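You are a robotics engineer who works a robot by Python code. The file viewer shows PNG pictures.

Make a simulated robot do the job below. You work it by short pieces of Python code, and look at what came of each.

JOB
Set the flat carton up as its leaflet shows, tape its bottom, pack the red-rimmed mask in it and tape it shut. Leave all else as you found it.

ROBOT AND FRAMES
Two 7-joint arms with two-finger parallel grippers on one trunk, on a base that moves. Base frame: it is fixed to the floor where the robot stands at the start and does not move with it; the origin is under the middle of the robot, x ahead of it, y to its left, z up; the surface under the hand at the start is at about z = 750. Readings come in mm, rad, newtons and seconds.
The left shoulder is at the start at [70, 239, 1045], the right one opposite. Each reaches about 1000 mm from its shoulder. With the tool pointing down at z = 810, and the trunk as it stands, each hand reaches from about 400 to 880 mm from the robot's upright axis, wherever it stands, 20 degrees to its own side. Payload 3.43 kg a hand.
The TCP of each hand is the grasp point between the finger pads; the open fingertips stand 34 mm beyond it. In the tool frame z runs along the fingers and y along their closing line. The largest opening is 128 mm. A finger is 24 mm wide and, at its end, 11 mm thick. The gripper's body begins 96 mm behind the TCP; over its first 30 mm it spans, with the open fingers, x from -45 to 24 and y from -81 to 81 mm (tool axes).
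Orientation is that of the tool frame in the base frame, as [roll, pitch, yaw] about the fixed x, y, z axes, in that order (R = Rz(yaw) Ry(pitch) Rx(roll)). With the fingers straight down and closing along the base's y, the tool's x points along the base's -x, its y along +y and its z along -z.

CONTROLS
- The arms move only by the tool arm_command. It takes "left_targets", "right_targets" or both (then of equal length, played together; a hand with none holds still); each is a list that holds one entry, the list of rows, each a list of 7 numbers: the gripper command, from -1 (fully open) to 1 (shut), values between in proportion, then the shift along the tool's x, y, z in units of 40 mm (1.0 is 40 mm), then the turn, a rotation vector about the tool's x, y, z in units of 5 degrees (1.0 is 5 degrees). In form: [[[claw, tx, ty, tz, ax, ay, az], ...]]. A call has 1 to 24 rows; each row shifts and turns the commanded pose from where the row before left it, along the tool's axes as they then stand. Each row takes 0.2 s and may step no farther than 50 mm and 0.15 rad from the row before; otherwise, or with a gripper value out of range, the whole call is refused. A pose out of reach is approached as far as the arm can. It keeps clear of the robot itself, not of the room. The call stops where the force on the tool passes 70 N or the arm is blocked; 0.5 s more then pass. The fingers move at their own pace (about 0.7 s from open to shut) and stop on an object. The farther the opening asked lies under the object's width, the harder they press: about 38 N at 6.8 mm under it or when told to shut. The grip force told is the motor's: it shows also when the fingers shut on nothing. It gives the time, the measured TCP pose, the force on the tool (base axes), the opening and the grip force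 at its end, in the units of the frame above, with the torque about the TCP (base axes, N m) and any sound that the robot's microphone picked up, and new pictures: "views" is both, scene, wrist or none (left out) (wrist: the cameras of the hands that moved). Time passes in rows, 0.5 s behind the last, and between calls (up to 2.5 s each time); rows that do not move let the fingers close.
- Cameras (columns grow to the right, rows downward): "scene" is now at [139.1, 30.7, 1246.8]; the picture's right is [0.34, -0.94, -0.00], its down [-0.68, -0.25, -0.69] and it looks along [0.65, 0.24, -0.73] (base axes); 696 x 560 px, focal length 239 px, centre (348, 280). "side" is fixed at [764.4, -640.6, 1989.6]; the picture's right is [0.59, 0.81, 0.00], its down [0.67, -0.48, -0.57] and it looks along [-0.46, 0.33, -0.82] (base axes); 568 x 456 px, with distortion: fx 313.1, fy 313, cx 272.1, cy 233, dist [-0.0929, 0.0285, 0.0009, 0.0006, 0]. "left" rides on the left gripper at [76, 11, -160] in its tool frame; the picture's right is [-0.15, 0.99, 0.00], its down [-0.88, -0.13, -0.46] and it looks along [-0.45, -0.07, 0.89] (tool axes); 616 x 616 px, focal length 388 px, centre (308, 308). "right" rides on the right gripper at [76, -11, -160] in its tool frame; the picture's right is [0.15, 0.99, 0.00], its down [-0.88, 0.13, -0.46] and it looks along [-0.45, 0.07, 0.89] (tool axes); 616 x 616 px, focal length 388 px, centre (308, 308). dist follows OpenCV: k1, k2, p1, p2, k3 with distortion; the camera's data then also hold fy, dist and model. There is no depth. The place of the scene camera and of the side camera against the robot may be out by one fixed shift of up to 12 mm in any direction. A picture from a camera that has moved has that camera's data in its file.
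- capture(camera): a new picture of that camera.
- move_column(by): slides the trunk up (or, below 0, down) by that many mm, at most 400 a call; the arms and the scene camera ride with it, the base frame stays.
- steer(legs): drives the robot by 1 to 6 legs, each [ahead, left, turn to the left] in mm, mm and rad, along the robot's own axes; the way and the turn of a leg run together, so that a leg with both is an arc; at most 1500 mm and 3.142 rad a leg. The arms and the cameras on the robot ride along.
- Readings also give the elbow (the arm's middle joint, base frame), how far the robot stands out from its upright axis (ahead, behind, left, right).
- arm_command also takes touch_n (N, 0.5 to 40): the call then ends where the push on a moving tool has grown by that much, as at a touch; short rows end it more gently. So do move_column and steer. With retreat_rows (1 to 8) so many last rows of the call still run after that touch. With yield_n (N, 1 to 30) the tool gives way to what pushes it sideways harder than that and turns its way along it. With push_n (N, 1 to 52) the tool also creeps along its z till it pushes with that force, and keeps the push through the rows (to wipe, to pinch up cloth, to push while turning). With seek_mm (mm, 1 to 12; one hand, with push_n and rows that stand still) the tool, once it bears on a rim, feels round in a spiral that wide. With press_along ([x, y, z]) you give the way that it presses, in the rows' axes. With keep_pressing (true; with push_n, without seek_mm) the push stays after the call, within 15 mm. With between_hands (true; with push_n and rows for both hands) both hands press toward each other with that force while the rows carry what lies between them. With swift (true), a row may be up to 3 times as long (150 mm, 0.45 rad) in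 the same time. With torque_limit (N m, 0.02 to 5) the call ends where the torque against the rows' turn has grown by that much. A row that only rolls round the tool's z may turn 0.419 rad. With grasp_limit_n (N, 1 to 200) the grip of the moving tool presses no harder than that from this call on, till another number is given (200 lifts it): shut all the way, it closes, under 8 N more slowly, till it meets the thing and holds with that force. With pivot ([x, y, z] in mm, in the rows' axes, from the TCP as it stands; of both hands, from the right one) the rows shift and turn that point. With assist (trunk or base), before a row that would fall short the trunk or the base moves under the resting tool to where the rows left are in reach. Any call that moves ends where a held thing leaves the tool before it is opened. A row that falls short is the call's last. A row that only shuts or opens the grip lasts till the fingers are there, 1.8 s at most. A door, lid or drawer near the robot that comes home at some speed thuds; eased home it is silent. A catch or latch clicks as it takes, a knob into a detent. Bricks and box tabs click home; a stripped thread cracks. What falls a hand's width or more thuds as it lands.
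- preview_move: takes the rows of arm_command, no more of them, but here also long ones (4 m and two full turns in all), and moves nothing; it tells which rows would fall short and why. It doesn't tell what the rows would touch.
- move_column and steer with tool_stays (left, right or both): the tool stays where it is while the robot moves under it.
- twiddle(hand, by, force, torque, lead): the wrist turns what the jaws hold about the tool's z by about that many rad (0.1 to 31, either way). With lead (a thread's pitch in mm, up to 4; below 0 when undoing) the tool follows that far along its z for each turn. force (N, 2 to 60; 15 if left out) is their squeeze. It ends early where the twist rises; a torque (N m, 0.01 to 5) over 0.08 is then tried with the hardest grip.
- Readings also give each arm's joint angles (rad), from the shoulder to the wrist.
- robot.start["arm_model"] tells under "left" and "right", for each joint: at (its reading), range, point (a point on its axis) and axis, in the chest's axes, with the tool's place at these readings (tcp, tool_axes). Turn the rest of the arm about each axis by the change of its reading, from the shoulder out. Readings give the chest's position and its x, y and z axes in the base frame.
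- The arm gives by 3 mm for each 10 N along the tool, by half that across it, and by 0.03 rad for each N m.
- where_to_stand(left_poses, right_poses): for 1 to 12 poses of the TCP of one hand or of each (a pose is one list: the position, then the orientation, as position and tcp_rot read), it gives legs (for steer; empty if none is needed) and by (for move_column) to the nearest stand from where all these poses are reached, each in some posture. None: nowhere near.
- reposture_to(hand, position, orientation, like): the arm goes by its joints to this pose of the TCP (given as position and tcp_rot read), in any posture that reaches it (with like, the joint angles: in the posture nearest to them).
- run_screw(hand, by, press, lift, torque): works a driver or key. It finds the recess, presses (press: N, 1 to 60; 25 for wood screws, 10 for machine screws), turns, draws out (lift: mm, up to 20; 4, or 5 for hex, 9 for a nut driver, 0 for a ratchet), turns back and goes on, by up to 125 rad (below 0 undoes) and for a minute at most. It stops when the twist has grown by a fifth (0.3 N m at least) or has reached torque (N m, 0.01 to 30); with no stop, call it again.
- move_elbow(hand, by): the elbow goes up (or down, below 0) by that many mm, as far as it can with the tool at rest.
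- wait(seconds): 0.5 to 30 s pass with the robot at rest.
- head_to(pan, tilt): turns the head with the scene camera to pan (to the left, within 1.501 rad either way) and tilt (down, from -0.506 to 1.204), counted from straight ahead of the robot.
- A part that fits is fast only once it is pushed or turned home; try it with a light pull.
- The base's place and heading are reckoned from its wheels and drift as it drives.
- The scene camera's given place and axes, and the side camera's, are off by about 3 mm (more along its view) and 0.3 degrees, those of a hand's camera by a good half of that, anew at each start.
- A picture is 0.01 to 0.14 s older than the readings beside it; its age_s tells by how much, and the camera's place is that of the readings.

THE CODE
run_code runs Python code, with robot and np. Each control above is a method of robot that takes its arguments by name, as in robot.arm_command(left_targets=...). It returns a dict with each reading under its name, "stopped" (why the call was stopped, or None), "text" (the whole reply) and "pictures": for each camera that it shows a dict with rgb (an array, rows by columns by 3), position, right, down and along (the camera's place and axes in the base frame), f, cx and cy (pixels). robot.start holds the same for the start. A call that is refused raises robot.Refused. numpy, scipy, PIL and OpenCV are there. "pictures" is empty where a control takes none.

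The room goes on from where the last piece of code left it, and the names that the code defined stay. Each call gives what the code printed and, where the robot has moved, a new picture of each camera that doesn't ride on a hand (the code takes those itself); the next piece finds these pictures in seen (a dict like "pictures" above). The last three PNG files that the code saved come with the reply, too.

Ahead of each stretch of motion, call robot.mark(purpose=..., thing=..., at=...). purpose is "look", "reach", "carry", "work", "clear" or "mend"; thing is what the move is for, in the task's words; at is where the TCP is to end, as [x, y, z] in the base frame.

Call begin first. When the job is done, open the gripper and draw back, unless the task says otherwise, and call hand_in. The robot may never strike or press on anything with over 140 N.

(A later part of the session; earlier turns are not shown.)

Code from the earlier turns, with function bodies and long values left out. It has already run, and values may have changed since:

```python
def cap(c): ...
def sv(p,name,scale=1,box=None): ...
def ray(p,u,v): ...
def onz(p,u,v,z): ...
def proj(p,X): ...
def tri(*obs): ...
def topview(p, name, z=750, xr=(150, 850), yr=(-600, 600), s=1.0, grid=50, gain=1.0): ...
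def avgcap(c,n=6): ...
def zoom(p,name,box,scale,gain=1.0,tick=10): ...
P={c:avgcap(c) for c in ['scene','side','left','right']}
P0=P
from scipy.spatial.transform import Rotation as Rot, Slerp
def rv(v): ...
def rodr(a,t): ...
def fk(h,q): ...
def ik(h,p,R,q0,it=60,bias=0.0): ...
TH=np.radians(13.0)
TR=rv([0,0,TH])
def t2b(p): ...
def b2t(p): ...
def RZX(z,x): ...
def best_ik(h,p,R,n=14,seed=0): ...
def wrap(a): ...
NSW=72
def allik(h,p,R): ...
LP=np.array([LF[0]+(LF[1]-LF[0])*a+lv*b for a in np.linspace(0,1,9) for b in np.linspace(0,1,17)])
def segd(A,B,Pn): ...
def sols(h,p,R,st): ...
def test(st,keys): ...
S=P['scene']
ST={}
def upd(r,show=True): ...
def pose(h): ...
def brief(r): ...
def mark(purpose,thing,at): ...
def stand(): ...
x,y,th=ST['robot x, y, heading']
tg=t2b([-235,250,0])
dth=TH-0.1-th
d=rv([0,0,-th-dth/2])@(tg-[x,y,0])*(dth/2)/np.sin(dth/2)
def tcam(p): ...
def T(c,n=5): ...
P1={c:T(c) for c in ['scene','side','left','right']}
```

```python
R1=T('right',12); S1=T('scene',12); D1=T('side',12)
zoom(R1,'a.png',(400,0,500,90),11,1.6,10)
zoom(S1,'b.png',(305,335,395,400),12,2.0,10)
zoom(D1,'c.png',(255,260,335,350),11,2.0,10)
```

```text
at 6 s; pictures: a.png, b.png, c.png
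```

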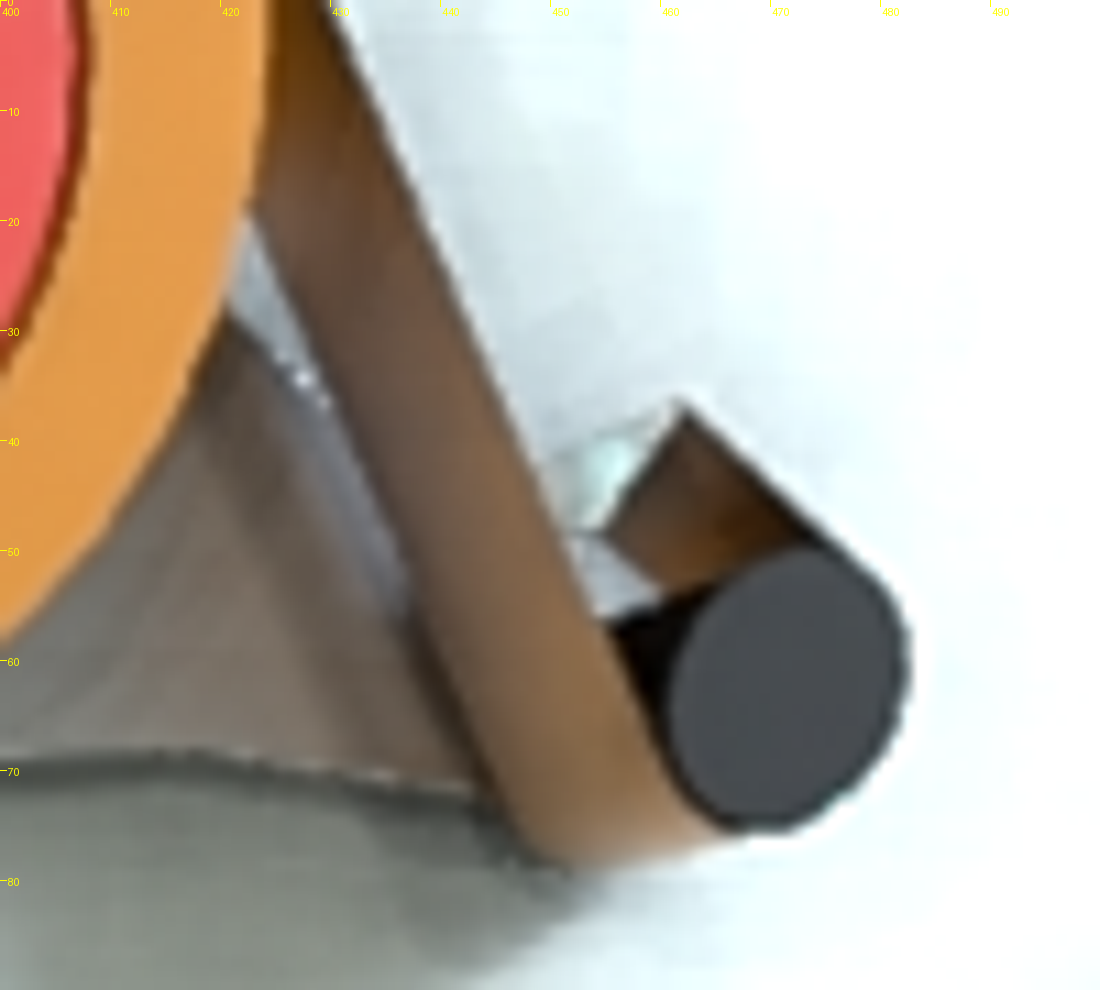

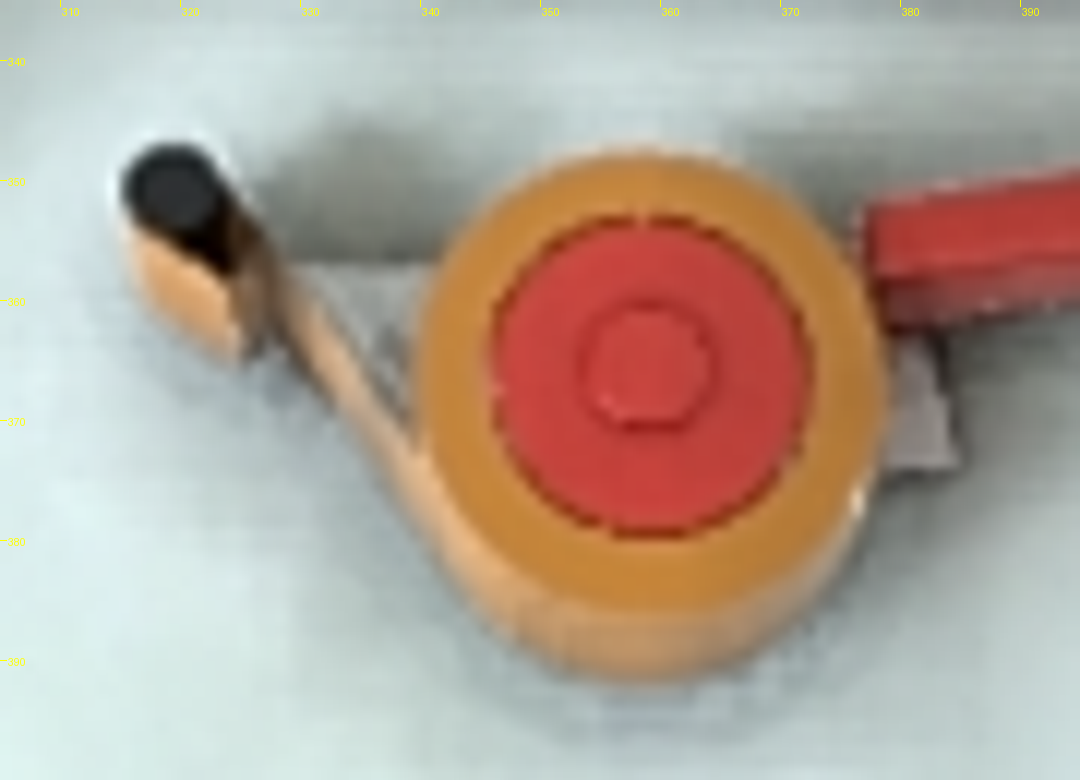

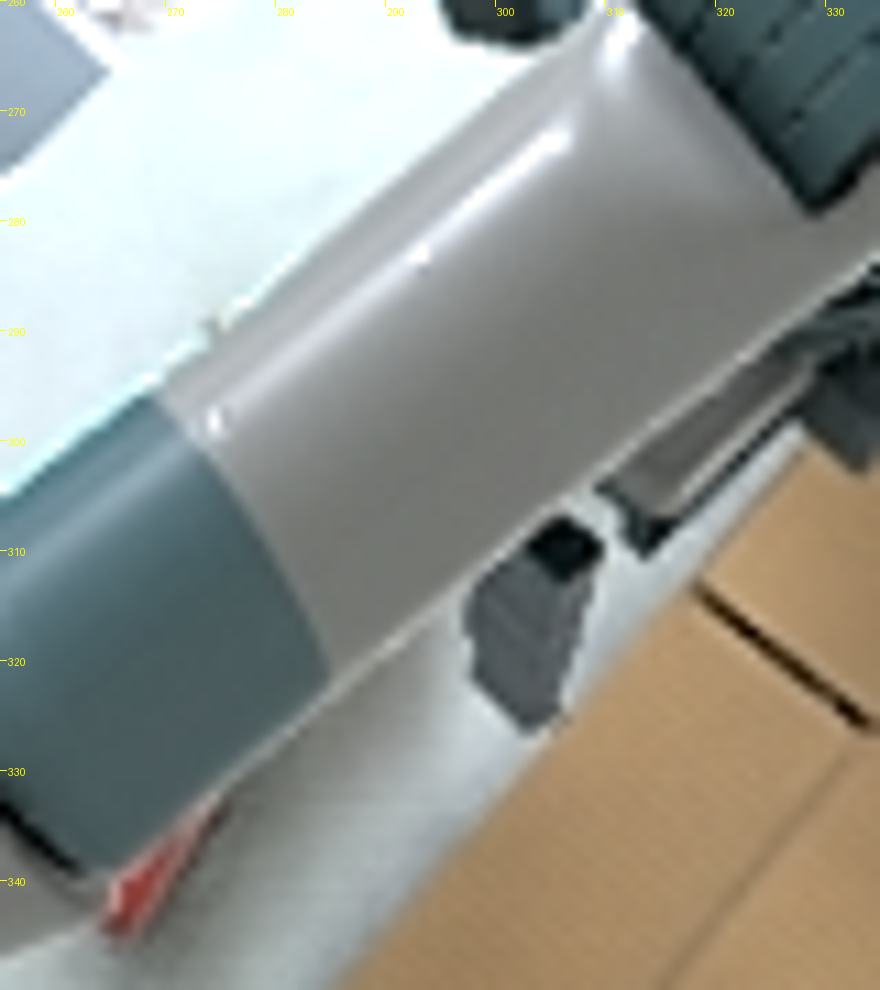

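```python
S0=tcam(P0['scene'])
print('roller',tri((R1,471.3,62.7),(S1,319.3,350.2),(S0,509,383)))
print('hub',tri((R1,371.5,14.5),(S1,358.8,365.2),(S0,589,415.5)))
for nm,uv in dict(roller=(471.3,62.7),rollerL=(482.7,60),rollerR=(460.5,65),tip=(461.8,36.3),base=(455,48),tang=(479,52.5),tapein=(460.5,69),rollfar=(364,72),rollL=(424,5),rollR=(319,15)).items(): print(nm,onz(R1,*uv,803),onz(R1,*uv,808))
for nm,uv in dict(h0n=(316,41),h0f=(319,64),h1n=(201,57),h1f=(204,79.5)).items(): print(nm,onz(R1,*uv,790))
print('handle end',tri((R1,202.5,68),(S0,671,394.5)))
for nm,uv in dict(p0=(299,15),p1=(305,72),p2=(418,68.5),p3=(443,72),p4=(420,28),p5=(428,35)).items(): print(nm,onz(R1,*uv,753))
print('tip scene',onz(S0,524,392,803),onz(S1,324.3,357.8,803), 'tip bottom',onz(S0,511,403.5,755),onz(S1,325,365,755))
```

```text
roller (array([205.5, 340. , 796.7]), [0.5587504420199173, 0.8147788878841417, 0.4129681530069192])
hub (array([166.4, 225.3, 795.8]), [1.6975991790772063, 2.024490592107357, 1.6198806015572005])
roller [205.9 337.2 803. ] [206.5 335.5 808. ]
rollerL [202.9 349.  803. ] [203.5 347.1 808. ]
rollerR [208.7 326.  803. ] [209.2 324.3 808. ]
tip [183.  321.4 803. ] [183.8 319.8 808. ]
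base [193.6 316.5 803. ] [194.3 315.  808. ]
tang [196.3 343.3 803. ] [197.  341.4 808. ]
tapein [212.3 326.8 803. ] [212.8 325.2 808. ]
rollfar [220.5 221.7 803. ] [221.  221.1 808. ]
rollL [158.6 276.5 803. ] [159.6 275.3 808. ]
rollR [172.4 169.1 803. ] [173.3 169.1 808. ]
h0n [193.3 167.5 790. ]
h0f [214.4 172.1 790. ]
h1n [214.5  40.9 790. ]
h1f [236.   42.7 790. ]
handle end (array([225.6,  40.5, 780.9]), [1.509435110374373, 1.5094351103743715])
p0 [164.6 147.  753. ]
p1 [220.  156.5 753. ]
p2 [209.5 292.2 753. ]
p3 [211.5 323.  753. ]
p4 [169.6 287.3 753. ]
p5 [175.8 297.8 753. ]
tip scene [189.1 322.9 803. ] [181.4 323.4 803. ] tip bottom [184.  323.9 755. ] [180.  324.8 755. ]
at 6 s; pictures: none, as the robot has not moved
```

```python
def chestT():
    C=b2t(ST['chest position']); A=TR.T@np.array(ST['chest axes']).T; return C,A
def fkT(h,q):
    C,A=chestT(); t,R,pts,_=fk(h,q); return C+A@t,A@R,pts@A.T+C
print(fkT('left',ST['left_joint angles'])[0],pose('left')[0])
a=np.radians(6); RL_V=RZX([0,-np.sin(a),-np.cos(a)],[-1,0,0])
q0=np.array(ST['left_joint angles'])
for z in (1150,1050):
    Q,E,W,M,cl=sols('left',[442,420,z],RL_V,stand())
    for br in (0,1):
        j=np.where(Q[br,:,2]<0,M[br],-9).argmax(); q1=Q[br,j]; print(z,br,np.round(q1,2).tolist(),E[j])
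        for s in np.linspace(0,1,9):
            t,R,pts=fkT('left',q0+(q1-q0)*s); print('   ',t.round(),pts[3].round(),pts[5].round(),min(segd(pts[1],pts[3],LP)[0]-62,segd(pts[3],pts[5],LP)[0]-52).round())
```

```text
[ 383.7  651.6 1236.9] [ 389.2  651.5 1234.1]
1150 0 [2.01, 0.67, -1.92, 1.54, -1.16, 1.44, -2.25] [ 209.   689.6 1390.1]
    [ 384.  652. 1237.] [ 258.  361. 1354.] [ 383.  652. 1473.] 303.0
    [ 262.  749. 1390.] [ 263.  405. 1378.] [ 306.  654. 1602.] 311.0
    [ 115.  733. 1536.] [ 262.  446. 1397.] [ 235.  605. 1694.] 321.0
    [   4.  611. 1632.] [ 259.  484. 1410.] [ 194.  523. 1740.] 330.0
    [ -23.  433. 1649.] [ 254.  522. 1417.] [ 195.  433. 1738.] 335.0
    [  49.  276. 1584.] [ 248.  561. 1419.] [ 239.  365. 1694.] 337.0
    [ 191.  210. 1456.] [ 239.  603. 1414.] [ 310.  339. 1613.] 335.0
    [ 342.  264. 1299.] [ 226.  648. 1404.] [ 387.  368. 1506.] 331.0
    [ 442.  426. 1150.] [ 208.  695. 1390.] [ 442.  451. 1385.] 325.0
1150 1 [2.01, 0.67, -1.92, 1.54, 1.98, -1.44, 0.89] [ 209.   689.6 1390.1]
    [ 384.  652. 1237.] [ 258.  361. 1354.] [ 383.  652. 1473.] 303.0
    [ 355.  815. 1437.] [ 263.  405. 1378.] [ 306.  654. 1602.] 311.0
    [ 253.  840. 1695.] [ 262.  446. 1397.] [ 235.  605. 1694.] 321.0
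    [ 148.  687. 1903.] [ 259.  484. 1410.] [ 194.  523. 1740.] 330.0
    [ 129.  423. 1965.] [ 254.  522. 1417.] [ 195.  433. 1738.] 335.0
    [ 222.  189. 1851.] [ 248.  561. 1419.] [ 239.  365. 1694.] 337.0
    [ 368.  110. 1612.] [ 239.  603. 1414.] [ 310.  339. 1613.] 335.0
    [ 463.  213. 1346.] [ 226.  648. 1404.] [ 387.  368. 1506.] 331.0
    [ 442.  426. 1151.] [ 208.  695. 1390.] [ 442.  451. 1385.] 325.0
1050 0 [1.85, 0.7, -1.92, 1.6, -1.3, 1.32, -2.21] [ 222.4  697.  1334.1]
    [ 384.  652. 1237.] [ 258.  361. 1354.] [ 383.  652. 1473.] 303.0
    [ 258.  753. 1384.] [ 265.  406. 1369.] [ 310.  656. 1593.] 304.0
    [ 113.  734. 1530.] [ 268.  448. 1380.] [ 247.  607. 1678.] 307.0
    [  11.  602. 1627.] [ 268.  487. 1386.] [ 215.  524. 1718.] 310.0
    [  -1.  415. 1639.] [ 266.  526. 1385.] [ 224.  434. 1708.] 309.0
    [  84.  255. 1558.] [ 262.  566. 1379.] [ 271.  365. 1651.] 305.0
    [ 226.  194. 1404.] [ 254.  609. 1368.] [ 340.  339. 1552.] 297.0
    [ 364.  258. 1220.] [ 241.  654. 1352.] [ 406.  368. 1425.] 286.0
    [ 442.  426. 1050.] [ 221.  702. 1334.] [ 442.  451. 1285.] 253.0
1050 1 [1.85, 0.7, -1.92, 1.6, 1.85, -1.32, 0.93] [ 222.4  697.  1334.1]
    [ 384.  652. 1237.] [ 258.  361. 1354.] [ 383.  652. 1473.] 303.0
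    [ 351.  815. 1423.] [ 265.  406. 1369.] [ 310.  656. 1593.] 304.0
    [ 256.  843. 1670.] [ 268.  448. 1380.] [ 247.  607. 1678.] 307.0
    [ 168.  695. 1874.] [ 268.  487. 1386.] [ 215.  524. 1718.] 310.0
    [ 165.  435. 1936.] [ 266.  526. 1385.] [ 224.  434. 1708.] 309.0
    [ 263.  199. 1819.] [ 262.  566. 1379.] [ 271.  365. 1651.] 305.0
    [ 403.  111. 1562.] [ 254.  609. 1368.] [ 340.  339. 1552.] 297.0
    [ 483.  208. 1269.] [ 241.  654. 1352.] [ 406.  368. 1425.] 286.0
    [ 442.  426. 1050.] [ 221.  702. 1334.] [ 442.  451. 1285.] 253.0
at 6 s; pictures: none, as the robot has not moved
```

```python
def rpy(R): return [float(x) for x in Rot.from_matrix(TR@R).as_euler('xyz')]
def repo(h,p,R,like):
    return upd(robot.reposture_to(hand=h,position=[float(x) for x in t2b(p)],orientation=rpy(R),like=[float(x) for x in like]))
mark('reach','flat carton',[442,420,1050])
try:
    r=repo('left',[442,420,1050],RL_V,[1.85,0.7,-1.92,1.6,-1.3,1.32,-2.21])
except robot.Refused as e: print('refused',e)
```

```text
t 12.0 stopped: stopped (left hand): the arm was blocked (forearm on something outside); the commanded pose is now the measured one
  left [ 352.   542.3 1416.9] z [-0.46, -0.12, 0.88] x [0.83, 0.29, 0.47] F [-0.3  0.3  0.5] T [0.01, 0.04, 0.02] w 128.0 g 0.1 
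     q [0.84, 0.43, -0.17, 1.51, 0.31, 1.31, -0.48] E [ 189.  625. 1011.]
  right [ 339.1  164.7 1138.3] z [-0.0, 0.0, -1.0] x [-1.0, 0.1, 0.0] F [-0.4  0.1 -0.7] T [-0.01, -0.04, 0.0] w 128.0 g 0.0 
     q [1.55, 0.29, -1.18, 1.69, -1.55, 1.95, -1.74] E [ 220. -129. 1250.]
   the left forearm leant on something, up to 72 N | hardest press of base, trunk or arm so far: 69 N | stops so far: 1 | stopped (left hand): the arm was blocked (forearm on something outside); the commanded pose is now the measured one
at 12 s; hardest press of base, trunk or arm so far: 69 N; pictures: scene, side
```

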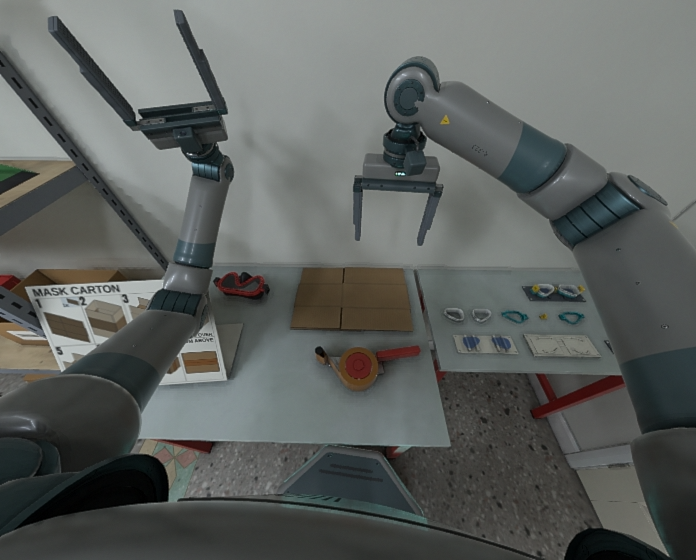

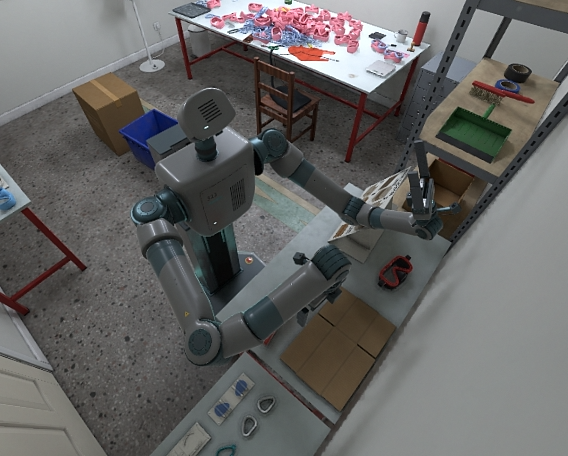

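```python
print(r['text'])
S2=T('scene');D2=T('side')
zoom(S2,'a.png',(10,260,290,400),4.5,1.3,10)
zoom(D2,'b.png',(300,140,460,300),6,1.3,10)
t,R,pts=fkT('left',ST['left_joint angles']);print(pts)
```

```text
clock: 12.0
left_position: [493.0, 39.6, 1416.9]
left_tcp_rot: [-0.04, -0.491, 0.564]
left_contact_force: [-0.4, 0.2, 0.5]
left_torque: [0.0, 0.04, 0.02]
left_gripper_width: 128.0
left_finger_force: 0.1
left_joint angles: [0.843, 0.431, -0.169, 1.511, 0.312, 1.307, -0.476]
left_elbow: [315.2, 83.0, 1010.8]
right_position: [565.4, -331.2, 1138.3]
right_tcp_rot: [3.141, -0.002, -3.012]
right_contact_force: [-0.4, 0.0, -0.7]
right_torque: [0.0, -0.04, 0.0]
right_gripper_width: 128.0
right_finger_force: 0.0
right_joint angles: [1.546, 0.293, -1.182, 1.693, -1.548, 1.953, -1.742]
right_elbow: [515.2, -643.9, 1249.5]
the left forearm leant on something, up to 72 N
trunk travel left (down, up): [-728.0, 212.0]
robot x, y, heading: [-12.9, -377.3, 0.131]
stands out: [712.0, 299.0, 485.0, 412.0]
chest position: [-8.4, -374.6, 1248.4]
chest axes: [[0.9914, 0.1309, -0.0025], [-0.1309, 0.9914, 0.0018], [0.0027, -0.0015, 1.0]]
head pan, tilt: [0.122, 0.85]
hardest press of base, trunk or arm so far: 69 N
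stops so far: 1
stopped (left hand): the arm was blocked (forearm on something outside); the commanded pose is now the measured one
[[-149.4  407.6 1249.2]
 [-142.2  483.4 1249.4]
 [ -50.   528.7 1172. ]
 [ 187.4  627.1 1014. ]
 [ 288.1  617.4 1063.5]
 [ 455.2  571.7 1213. ]
 [ 429.8  565.3 1261.4]]
at 12 s; hardest press of base, trunk or arm so far: 69 N; pictures: a.png, b.png
```

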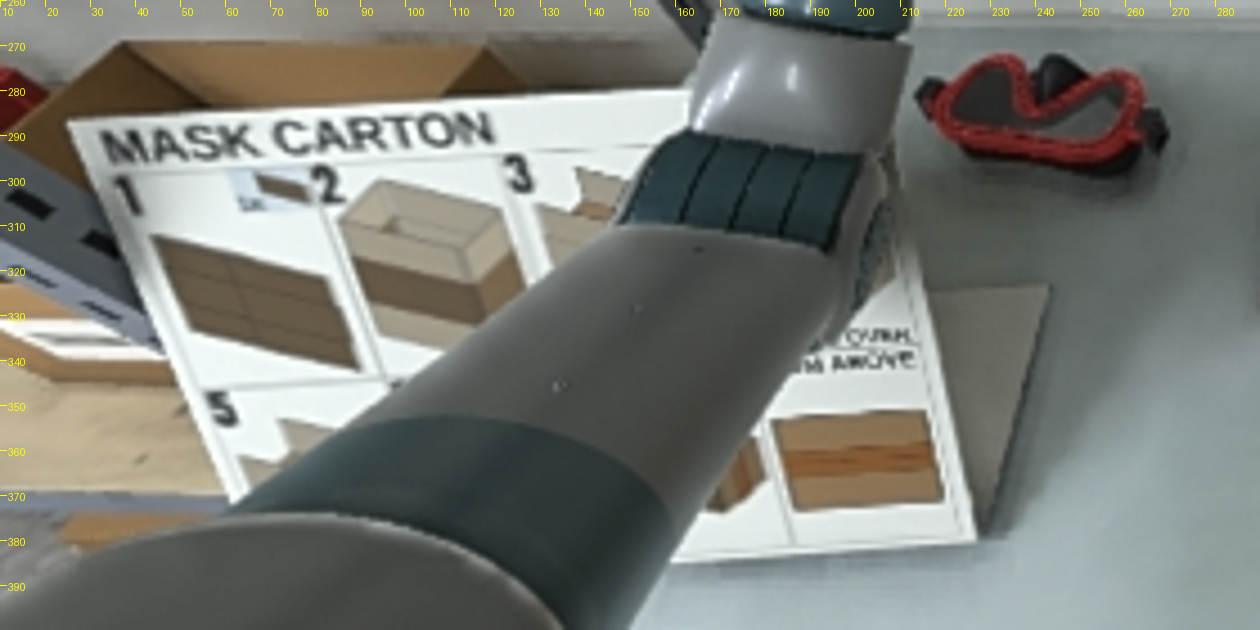

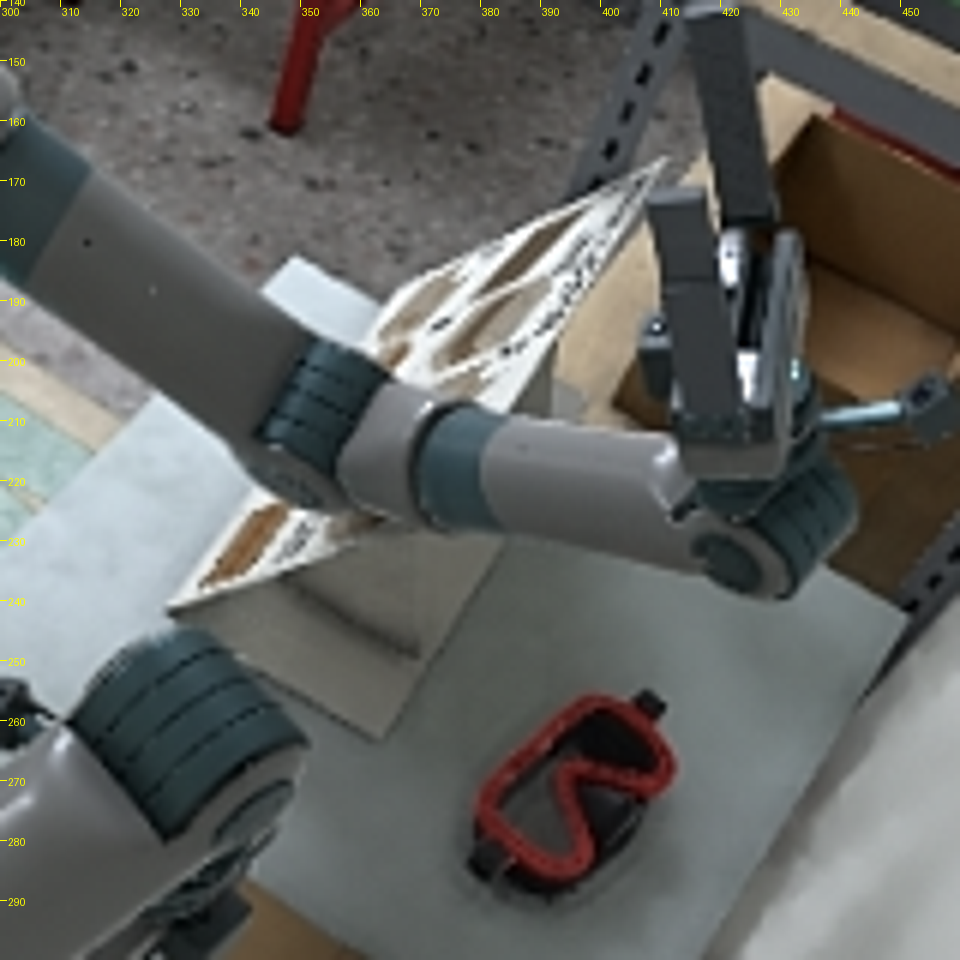

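```python
mark('mend','leaflet',[352,542,1557])
r=upd(robot.move_column(by=140))
q0=np.array(ST['left_joint angles'])
S2=T('scene');D2=T('side')
zoom(S2,'a.png',(40,270,320,420),4.5,1.3,10)
zoom(D2,'b.png',(300,140,460,300),6,1.3,10)
Q,E,W,M,cl=sols('left',[442,440,1190],RL_V,stand())
j=np.where(Q[0,:,2]<0,M[0],-9).argmax(); q1=Q[0,j]; print(np.round(q1,2).tolist(),E[j])
for s in np.linspace(0,1,9):
    t,R,pts=fkT('left',q0+(q1-q0)*s); print('   ',t.round(),pts[3].round(),pts[5].round())
```

```text
t 14.4 stopped: None
  left [ 354.9  546.5 1553.4] z [-0.46, -0.12, 0.88] x [0.83, 0.29, 0.47] F [ 0.2 -0.3 -0.4] T [-0.02, -0.01, -0.01] w 128.0 g 0.1 
     q [0.84, 0.43, -0.17, 1.52, 0.31, 1.3, -0.48] E [ 189.  628. 1150.]
  right [ 341.6  165.6 1277.6] z [-0.0, -0.0, -1.0] x [-1.0, 0.1, 0.0] F [ 0.7 -0.5 -0.4] T [0.01, 0.03, -0.02] w 128.0 g 0.1 
     q [1.55, 0.3, -1.18, 1.7, -1.54, 1.96, -1.74] E [ 222. -125. 1390.]
   the left forearm leant on something, up to 24 N | hardest press of base, trunk or arm so far: 69 N | stops so far: 1
[1.86, 0.73, -1.93, 1.6, -1.29, 1.32, -2.24] [ 214.3  709.7 1473.8]
    [ 349.  547. 1558.] [ 190.  630. 1150.] [ 457.  574. 1350.]
    [ 332.  427. 1566.] [ 214.  635. 1192.] [ 461.  520. 1392.]
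    [ 314.  329. 1538.] [ 232.  643. 1236.] [ 459.  474. 1421.]
    [ 305.  261. 1481.] [ 243.  651. 1279.] [ 453.  439. 1437.]
    [ 310.  229. 1407.] [ 248.  661. 1322.] [ 448.  417. 1444.]
    [ 331.  236. 1330.] [ 248.  673. 1363.] [ 445.  409. 1443.]
    [ 365.  278. 1263.] [ 242.  686. 1403.] [ 443.  417. 1438.]
    [ 405.  351. 1215.] [ 230.  700. 1440.] [ 443.  438. 1431.]
    [ 443.  447. 1190.] [ 214.  716. 1474.] [ 443.  472. 1425.]
at 14 s; hardest press of base, trunk or arm so far: 69 N; pictures: scene, side, a.png, b.png
```

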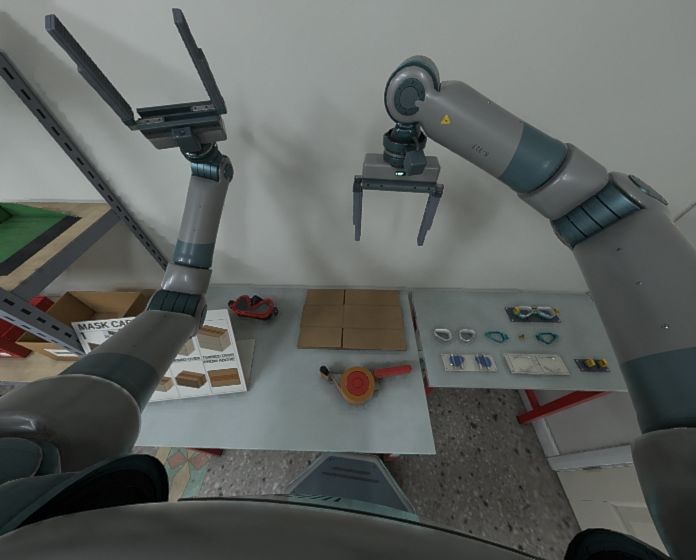

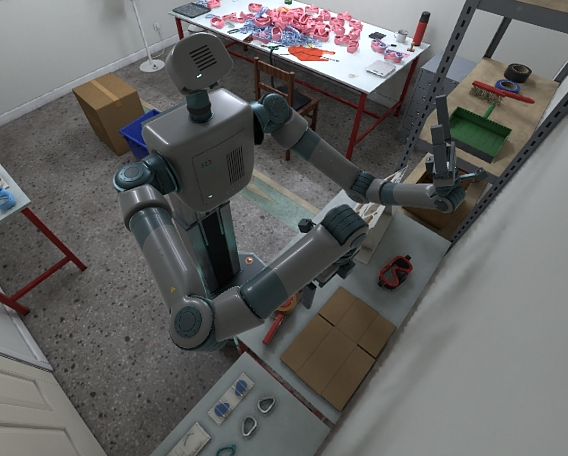

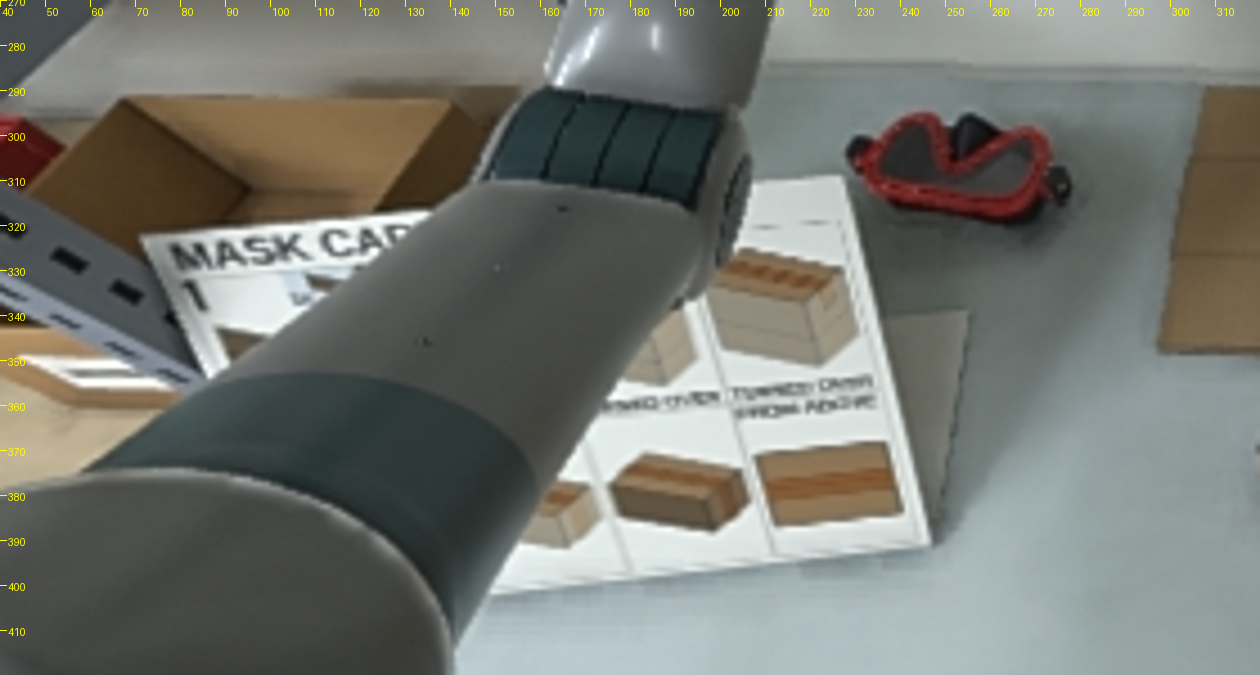

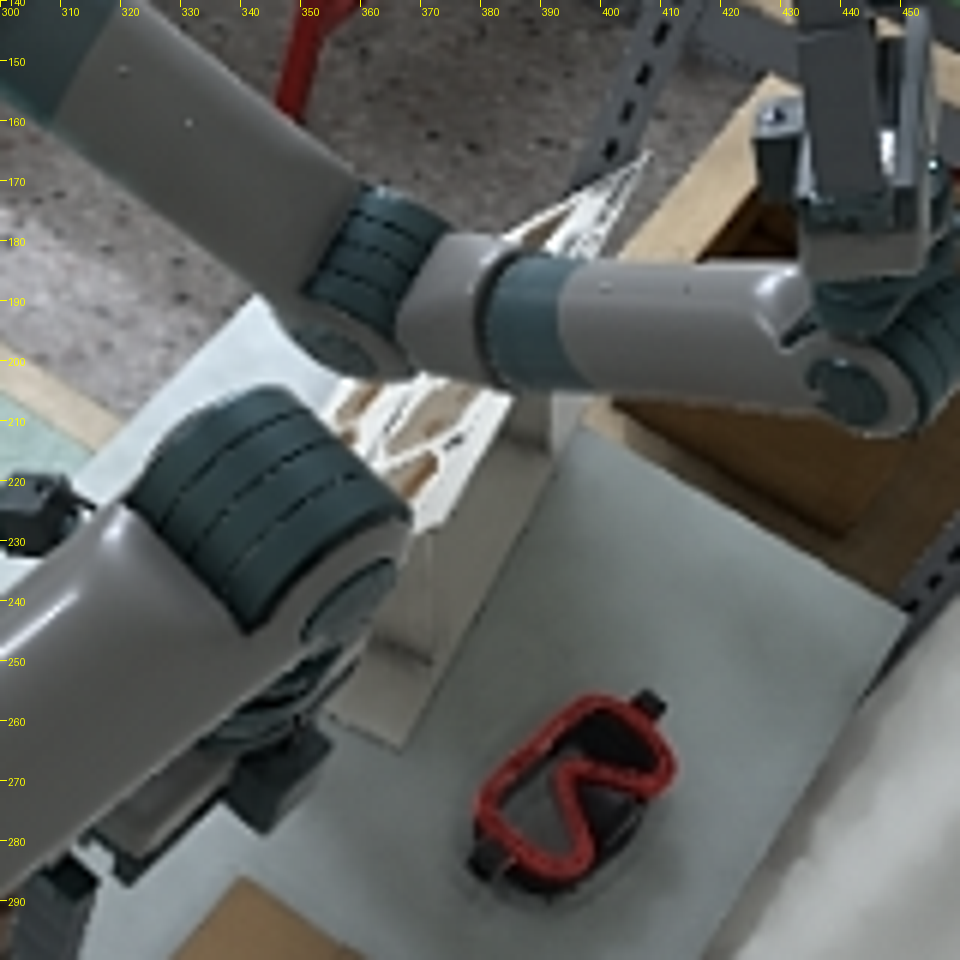

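```python
from scipy.interpolate import PchipInterpolator
GR={'left':-1.,'right':-1.}   # last grip command
CMD={'left':None,'right':None}
def w2g(w): return float(np.clip(1-2*w/128.,-1,1))
def cur(h): return CMD[h] if CMD[h] is not None else pose(h)
def dense(way,m=400,smooth=True):
    """way: list of (p,R,g) -> dense samples with cost parameter"""
    Ps=np.array([w[0] for w in way],float);Rs=Rot.from_matrix(np.array([w[1] for w in way]));G=np.array([w[2] for w in way],float)
    dp=np.linalg.norm(np.diff(Ps,axis=0),axis=1);da=(Rs[:-1].inv()*Rs[1:]).magnitude()
    t=np.r_[0,np.cumsum(np.maximum(np.hypot(dp/50,da/.15),1e-3))]
    tt=np.linspace(0,t[-1],m)
    p=PchipInterpolator(t,Ps)(tt) if smooth and len(way)>2 else np.array([np.interp(tt,t,Ps[:,i]) for i in range(3)]).T
    return p,Slerp(t,Rs)(np.clip(tt,0,t[-1])),np.interp(tt,t,G)
def plan(ways,step=40,ang=.135,n=None,smooth=True,ease=True):
    D={h:dense([(*cur(h),GR[h])]+list(w),smooth=smooth) for h,w in ways.items()}
    C={}
    for h,(p,R,g) in D.items():
        C[h]=np.r_[0,np.cumsum(np.maximum(np.maximum(np.linalg.norm(np.diff(p,axis=0),axis=1)/step,(R[:-1].inv()*R[1:]).magnitude()/ang),1e-6))]
    L=max(c[-1] for c in C.values())
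    if n is None: n=max(1,int(np.ceil(L+(1 if ease and L>2 else 0))))
    w=np.ones(n)
    if ease and n>3: w[0]=w[-1]=.5
    s=np.cumsum(w)/w.sum(); out={}
    for h,(p,R,g) in D.items():
        x=np.interp(s*C[h][-1],C[h],np.arange(len(p))); I=np.arange(len(p))
        pp=np.array([np.interp(x,I,p[:,i]) for i in range(3)]).T; RR=Slerp(I,R)(np.clip(x,0,len(p)-1)).as_matrix(); gg=np.interp(x,I,g)
        out[h]=list(zip(pp,RR,gg))
    return out
def rows_of(start,seq):
    p,R=start;rows=[]
    for q,S,g in seq:
        rows.append([float(np.clip(g,-1,1))]+[float(x) for x in R.T@(np.asarray(q)-p)/40]+[float(x) for x in Rot.from_matrix(R.T@S).as_rotvec()/np.radians(5)])
        p,R=np.asarray(q,float),S
    return rows
def prev(seqs):
    n=len(next(iter(seqs.values())));k=int(np.ceil(n/24))
    kw={h+'_targets':[rows_of(cur(h),s[::-1][::k][::-1])] for h,s in seqs.items()}
    print('rows',n,'|',robot.preview_move(**kw)['text'])
def run(seqs,show=True,**opt):
    n=len(next(iter(seqs.values())));k=int(np.ceil(n/24));b=np.linspace(0,n,k+1).round().astype(int)
    for i in range(k):
        kw={h+'_targets':[rows_of(cur(h),s[b[i]:b[i+1]])] for h,s in seqs.items()}
        r=upd(robot.arm_command(**kw,**opt),False)
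        bad=r['stopped'] or 'short' in r['text']
        for h,s in seqs.items():
            GR[h]=float(s[b[i+1]-1][2])
            CMD[h]=None if (bad or 'push_n' in opt or 'yield_n' in opt) else (np.array(s[b[i+1]-1][0],float),s[b[i+1]-1][1])
        if bad: break
    if show:
        brief(r)
        for h in seqs:
            if CMD[h] is not None: print('   err',h,pose(h)[0]-CMD[h][0],np.round(Rot.from_matrix(pose(h)[1]@CMD[h][1].T).as_rotvec(),3).tolist())
    return r
def simq(h,seq,every=3,st=None,q=None):
    q=np.array(ST[h+'_joint angles']) if q is None else np.array(q);st=st or stand()
    for i,(p,R,g) in enumerate(seq):
        o=sols(h,p,R,st)
        if o is None: print(i,'far');continue
        Q,E,W,M,cl=o; c=((Q-q)**2*np.array([2,2,2,1,1,1,.5])).sum(-1)+np.where(M<.02,100,0)+0.3*np.maximum(0,.5-M)**2
        k=np.unravel_index(c.argmin(),c.shape); jump=np.abs(Q[k]-q).max(); q=Q[k]
        if i%every==0 or i==len(seq)-1 or jump>.6 or M[k]<.05: print('  ',i,np.round(p),np.round(q,2).tolist(),'m%.2f'%M[k],'E',np.round(E[k[1]]),'W',np.round(W),'cl%.0f'%cl[k[1]],'JUMP' if jump>.6 else '')
    return q
# leaflet as it stands now
lf0=onz(S2,247,391,751); lf1=tri((S2,227.3,308.8),(D2,374,227))[0]; lf2=tri((S2,71,322),(D2,408.5,165))[0]
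print('leaflet',lf0,lf1,lf2,onz(S2,227.3,308.8,1005),onz(S2,71,322,1005),onz(S2,255.5,339,753),onz(D2,366.5,264.5,753))
LP0=LP.copy(); lf1=onz(S2,227.3,308.8,1005); lv1=onz(S2,71,322,1005)-lf1
LP=np.array([lf0+(lf1-lf0)*a+lv1*b for a in np.linspace(0,1,9) for b in np.linspace(0,1,17)])
a=np.radians(50); RR_S=RZX([0,np.sin(a),-np.cos(a)],[0,1,1])
wl=[]
for s in np.linspace(0,1,9)[1:]:
    t,R,pts=fkT('left',q0+(q1-q0)*s); wl.append((t+np.array([0,60*np.sin(np.pi*s),0]),R,w2g(128-38*s)))
wl[-1]=(np.array([442,430,1170.]),RL_V,w2g(90))
wr=[([360,20,1210],Slerp([0,1],Rot.from_matrix([pose('right')[1],RR_S]))(.35).as_matrix(),w2g(100)),([435,-10,1060],RR_S,w2g(50))]
sq=plan({'left':wl,'right':wr},step=48,ang=.145); prev(sq); simq('left',sq['left']); simq('right',sq['right'])
```

```text
leaflet [143.3 589.5 751. ] [ 296.8  614.6 1003.7] [ 239.2 1030.4 1006.7] [ 295.2  612.1 1005. ] [ 240.  1031.8 1005. ] [328.5 612.9 753. ] [337.  613.3 753. ]
rows 22 | every row is in reach
   0 [ 350.  525. 1559.] [0.86, 0.44, -0.2, 1.49, 0.27, 1.33, -0.5] m0.67 E [ 195.  627. 1160.] W [ 464.  566. 1357.] cl121 
   3 [ 324.  413. 1559.] [0.96, 0.41, -0.25, 1.51, -0.12, 1.37, -0.59] m0.64 E [ 219.  609. 1187.] W [ 462.  529. 1408.] cl136 
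   6 [ 307.  335. 1507.] [1.0, 0.37, -0.28, 1.54, -0.48, 1.51, -0.71] m0.50 E [ 230.  594. 1200.] W [ 457.  501. 1433.] cl144 
   9 [ 308.  293. 1430.] [1.02, 0.35, -0.3, 1.56, -0.81, 1.7, -0.9] m0.31 E [ 236.  581. 1204.] W [ 452.  479. 1443.] cl148 
   12 [ 326.  290. 1345.] [1.06, 0.44, -0.46, 1.58, -1.03, 1.8, -1.23] m0.21 E [ 235.  612. 1223.] W [ 446.  468. 1444.] cl164 
   15 [ 362.  317. 1269.] [1.16, 0.56, -0.72, 1.59, -1.24, 1.79, -1.6] m0.22 E [ 233.  655. 1261.] W [ 444.  459. 1439.] cl200 
   18 [ 406.  376. 1213.] [1.24, 0.64, -0.91, 1.59, -1.49, 1.81, -1.94] m0.19 E [ 229.  681. 1291.] W [ 444.  460. 1431.] cl230 
   21 [ 442.  430. 1170.] [1.25, 0.67, -1.01, 1.61, -1.76, 1.85, -2.2] m0.16 E [ 225.  689. 1293.] W [ 442.  455. 1405.] cl233 
   0 [ 342.  153. 1274.] [1.57, 0.33, -1.23, 1.68, -1.52, 1.9, -1.75] m0.11 E [ 218. -143. 1397.] W [ 346.  149. 1510.] cl572 
   3 [ 348.   79. 1249.] [1.52, 0.52, -1.24, 1.68, -1.44, 1.82, -1.72] m0.19 E [ 185. -214. 1380.] W [ 369.   50. 1482.] cl555 
   6 [ 357.   27. 1220.] [1.46, 0.63, -1.24, 1.61, -1.37, 1.74, -1.7] m0.27 E [ 155. -257. 1359.] W [ 391.  -31. 1446.] cl534 
   9 [ 367.   12. 1190.] [1.39, 0.68, -1.23, 1.54, -1.31, 1.65, -1.63] m0.35 E [ 140. -272. 1337.] W [ 407.  -76. 1406.] cl512 
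   12 [ 381.    2. 1160.] [1.32, 0.71, -1.22, 1.46, -1.26, 1.56, -1.56] m0.44 E [ 128. -280. 1314.] W [ 419. -115. 1361.] cl489 
   15 [ 397.   -5. 1127.] [1.24, 0.72, -1.2, 1.37, -1.2, 1.47, -1.5] m0.54 E [ 119. -283. 1289.] W [ 428. -148. 1312.] cl464 
   18 [ 417.   -9. 1092.] [1.16, 0.71, -1.18, 1.27, -1.14, 1.37, -1.44] m0.64 E [ 112. -280. 1263.] W [ 433. -175. 1259.] cl438 
   21 [ 435.  -10. 1060.] [1.1, 0.69, -1.16, 1.18, -1.08, 1.28, -1.39] m0.72 E [ 108. -273. 1240.] W [ 435. -191. 1212.] cl415
at 14 s; hardest press of base, trunk or arm so far: 69 N; pictures: scene, side
```

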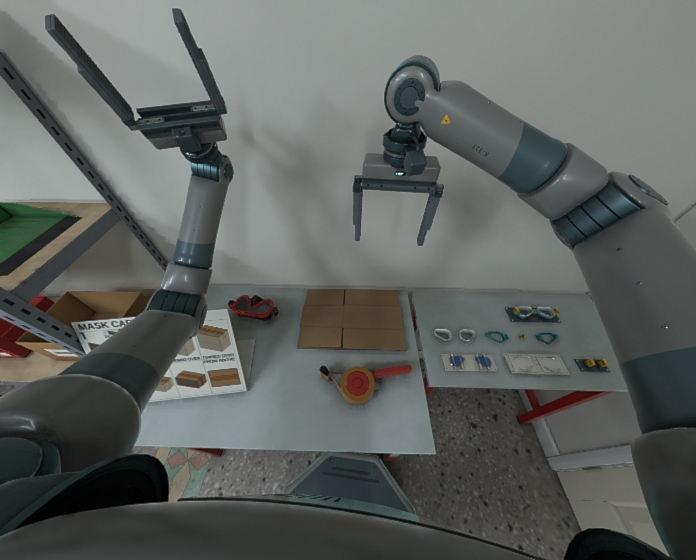

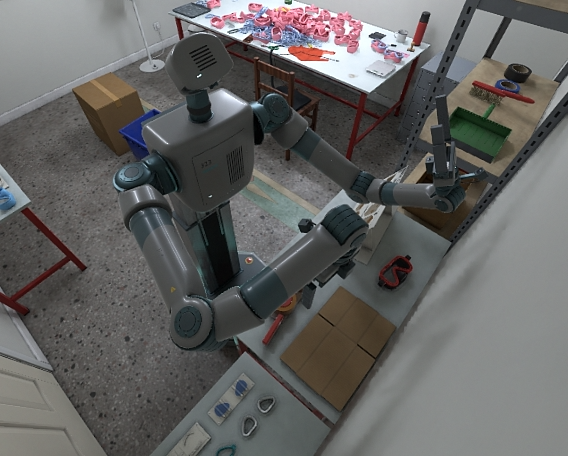

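```python
mark('reach','flat carton',[442,430,1170])
r=run(sq)
```

```text
t 20.4 stopped: None
  left [ 440.4  430.4 1173.9] z [0.0, -0.11, -0.99] x [-1.0, -0.0, -0.0] F [-0.1 -0.2  0.2] T [0.01, 0.04, -0.02] w 89.8 g 0.1 
     q [1.32, 0.7, -1.11, 1.63, -1.7, 1.78, -2.16] E [ 221.  705. 1317.]
  right [ 430.7  -11.6 1060. ] z [-0.01, 0.77, -0.64] x [0.0, 0.64, 0.77] F [-0.4 -0.8 -0.5] T [0.03, 0.0, 0.0] w 50.0 g 0.1 
     q [1.13, 0.72, -1.24, 1.22, -1.03, 1.24, -1.4] E [ 105. -278. 1253.]
   left joints allow a turn about the tool's z of: [0.698, -5.236] | right joints allow a turn about the tool's z of: [5.061, -1.571] | hardest press of base, trunk or arm so far: 69 N | stops so far: 1
   err left [-1.6  0.4  3.9] [-0.001, -0.004, 0.004]
   err right [-4.3 -1.6  0. ] [0.0, 0.004, 0.003]
at 20 s; hardest press of base, trunk or arm so far: 69 N; pictures: scene, side
```

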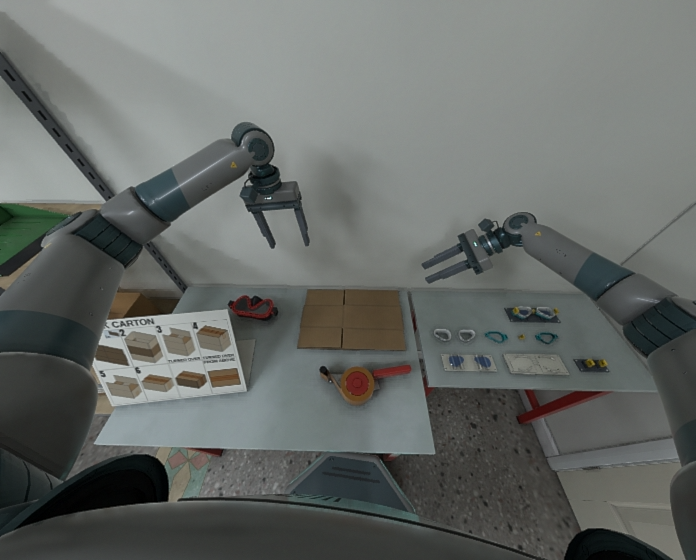

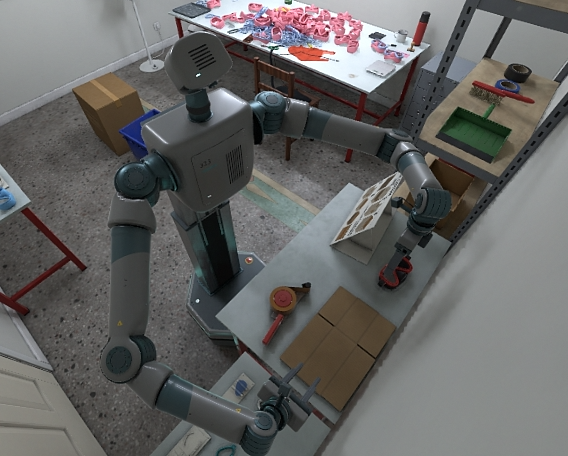

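```python
S3=T('scene',8); zoom(S3,'a.png',(85,300,265,415),7,1.2,10)
st=list(stand()); st[3]=1262
for p in ([442,430,1048],[442,410,786],[442,300,980],[442,60,990]):
    Q,E,W,M,cl=sols('left',p,RL_V,st)
    print(p)
    for j in range(NSW):
        if M[0,j]>0.05 and Q[0,j,2]<-.9 and j%2==0: print('  ',np.round(Q[0,j],2).tolist(),E[j].round(),cl[j].round())
test(st,[('Rs','right',[442,5,783],RR_S)])
```

```text
[442, 430, 1048]
   [1.2, 0.63, -0.9, 1.61, -1.81, 1.92, -2.22] [ 226.  679. 1151.] 96.0
   [1.32, 0.69, -1.11, 1.61, -1.7, 1.78, -2.19] [ 225.  697. 1190.] 133.0
   [1.46, 0.73, -1.34, 1.61, -1.59, 1.64, -2.18] [ 224.  708. 1232.] 172.0
   [1.61, 0.74, -1.57, 1.61, -1.48, 1.51, -2.19] [ 223.  712. 1275.] 214.0
   [1.76, 0.73, -1.81, 1.61, -1.37, 1.37, -2.21] [ 221.  708. 1318.] 247.0
   [1.89, 0.69, -2.03, 1.61, -1.26, 1.24, -2.24] [ 219.  697. 1359.] 267.0
   [2.01, 0.63, -2.24, 1.61, -1.13, 1.11, -2.3] [ 217.  679. 1398.] 283.0
   [2.11, 0.56, -2.43, 1.61, -0.98, 0.99, -2.38] [ 215.  655. 1434.] 293.0
[442, 410, 786]
   [0.84, 0.53, -0.95, 1.39, -2.14, 1.56, -2.4] [ 176.  644. 1020.] -1.0
   [0.94, 0.58, -1.14, 1.39, -2.02, 1.45, -2.34] [ 191.  659. 1052.] -1.0
   [1.05, 0.61, -1.35, 1.39, -1.9, 1.33, -2.29] [ 205.  667. 1086.] 12.0
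   [1.17, 0.62, -1.56, 1.39, -1.79, 1.21, -2.26] [ 220.  669. 1120.] 32.0
   [1.29, 0.61, -1.78, 1.39, -1.67, 1.09, -2.24] [ 234.  665. 1155.] 54.0
   [1.41, 0.58, -1.99, 1.39, -1.55, 0.97, -2.23] [ 247.  654. 1189.] 76.0
   [1.51, 0.53, -2.18, 1.39, -1.42, 0.85, -2.24] [ 259.  637. 1220.] 97.0
   [1.6, 0.47, -2.37, 1.39, -1.27, 0.73, -2.28] [ 269.  615. 1249.] 115.0
[442, 300, 980]
   [1.16, 0.41, -1.02, 1.52, -1.94, 1.81, -2.1] [ 251.  586. 1117.] 61.0
   [1.26, 0.45, -1.2, 1.52, -1.81, 1.69, -2.06] [ 259.  602. 1154.] 92.0
   [1.38, 0.48, -1.39, 1.52, -1.7, 1.56, -2.03] [ 264.  612. 1193.] 129.0
   [1.5, 0.49, -1.59, 1.52, -1.59, 1.42, -2.02] [ 268.  614. 1234.] 169.0
   [1.62, 0.48, -1.78, 1.52, -1.47, 1.29, -2.03] [ 271.  610. 1275.] 209.0
   [1.73, 0.45, -1.97, 1.52, -1.35, 1.16, -2.05] [ 271.  599. 1314.] 244.0
   [1.84, 0.4, -2.15, 1.52, -1.21, 1.04, -2.09] [ 269.  581. 1351.] 271.0
   [1.93, 0.33, -2.32, 1.52, -1.06, 0.92, -2.16] [ 266.  558. 1384.] 293.0
   [2.0, 0.25, -2.48, 1.52, -0.88, 0.81, -2.26] [ 260.  530. 1413.] 310.0
[442, 60, 990]
   [1.24, -0.14, -0.99, 1.0, -2.16, 1.78, -2.09] [ 253.  353. 1144.] 235.0
   [1.3, -0.11, -1.14, 1.0, -2.0, 1.7, -2.05] [ 263.  365. 1165.] 234.0
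   [1.37, -0.08, -1.29, 1.0, -1.85, 1.61, -2.02] [ 270.  374. 1189.] 240.0
   [1.45, -0.07, -1.44, 1.0, -1.7, 1.52, -2.0] [ 275.  379. 1215.] 252.0
   [1.52, -0.06, -1.6, 1.0, -1.56, 1.43, -1.99] [ 278.  380. 1241.] 269.0
   [1.6, -0.07, -1.75, 1.0, -1.41, 1.34, -2.0] [ 278.  377. 1267.] 288.0
   [1.67, -0.09, -1.9, 1.0, -1.25, 1.25, -2.02] [ 275.  371. 1293.] 309.0
   [1.74, -0.12, -2.05, 1.0, -1.09, 1.16, -2.06] [ 270.  361. 1316.] 330.0
   [1.8, -0.16, -2.2, 1.0, -0.92, 1.09, -2.12] [ 262.  348. 1338.] 350.0
   [1.86, -0.2, -2.35, 1.0, -0.73, 1.02, -2.19] [ 253.  332. 1357.] 369.0
   [1.91, -0.26, -2.5, 1.0, -0.54, 0.96, -2.28] [ 241.  313. 1372.] 386.0
   Rs  | m0.77 n52 [ 1.   0.5 -1.3  0.8 -1.   1.2 -1.7] E[ 129 -206 1059] cl234 | m0.76 n52 [ 1.   0.5 -1.2  0.8  2.1 -1.2  1.4] E[ 125 -203 1050] cl225
at 20 s; hardest press of base, trunk or arm so far: 69 N; pictures: a.png
```

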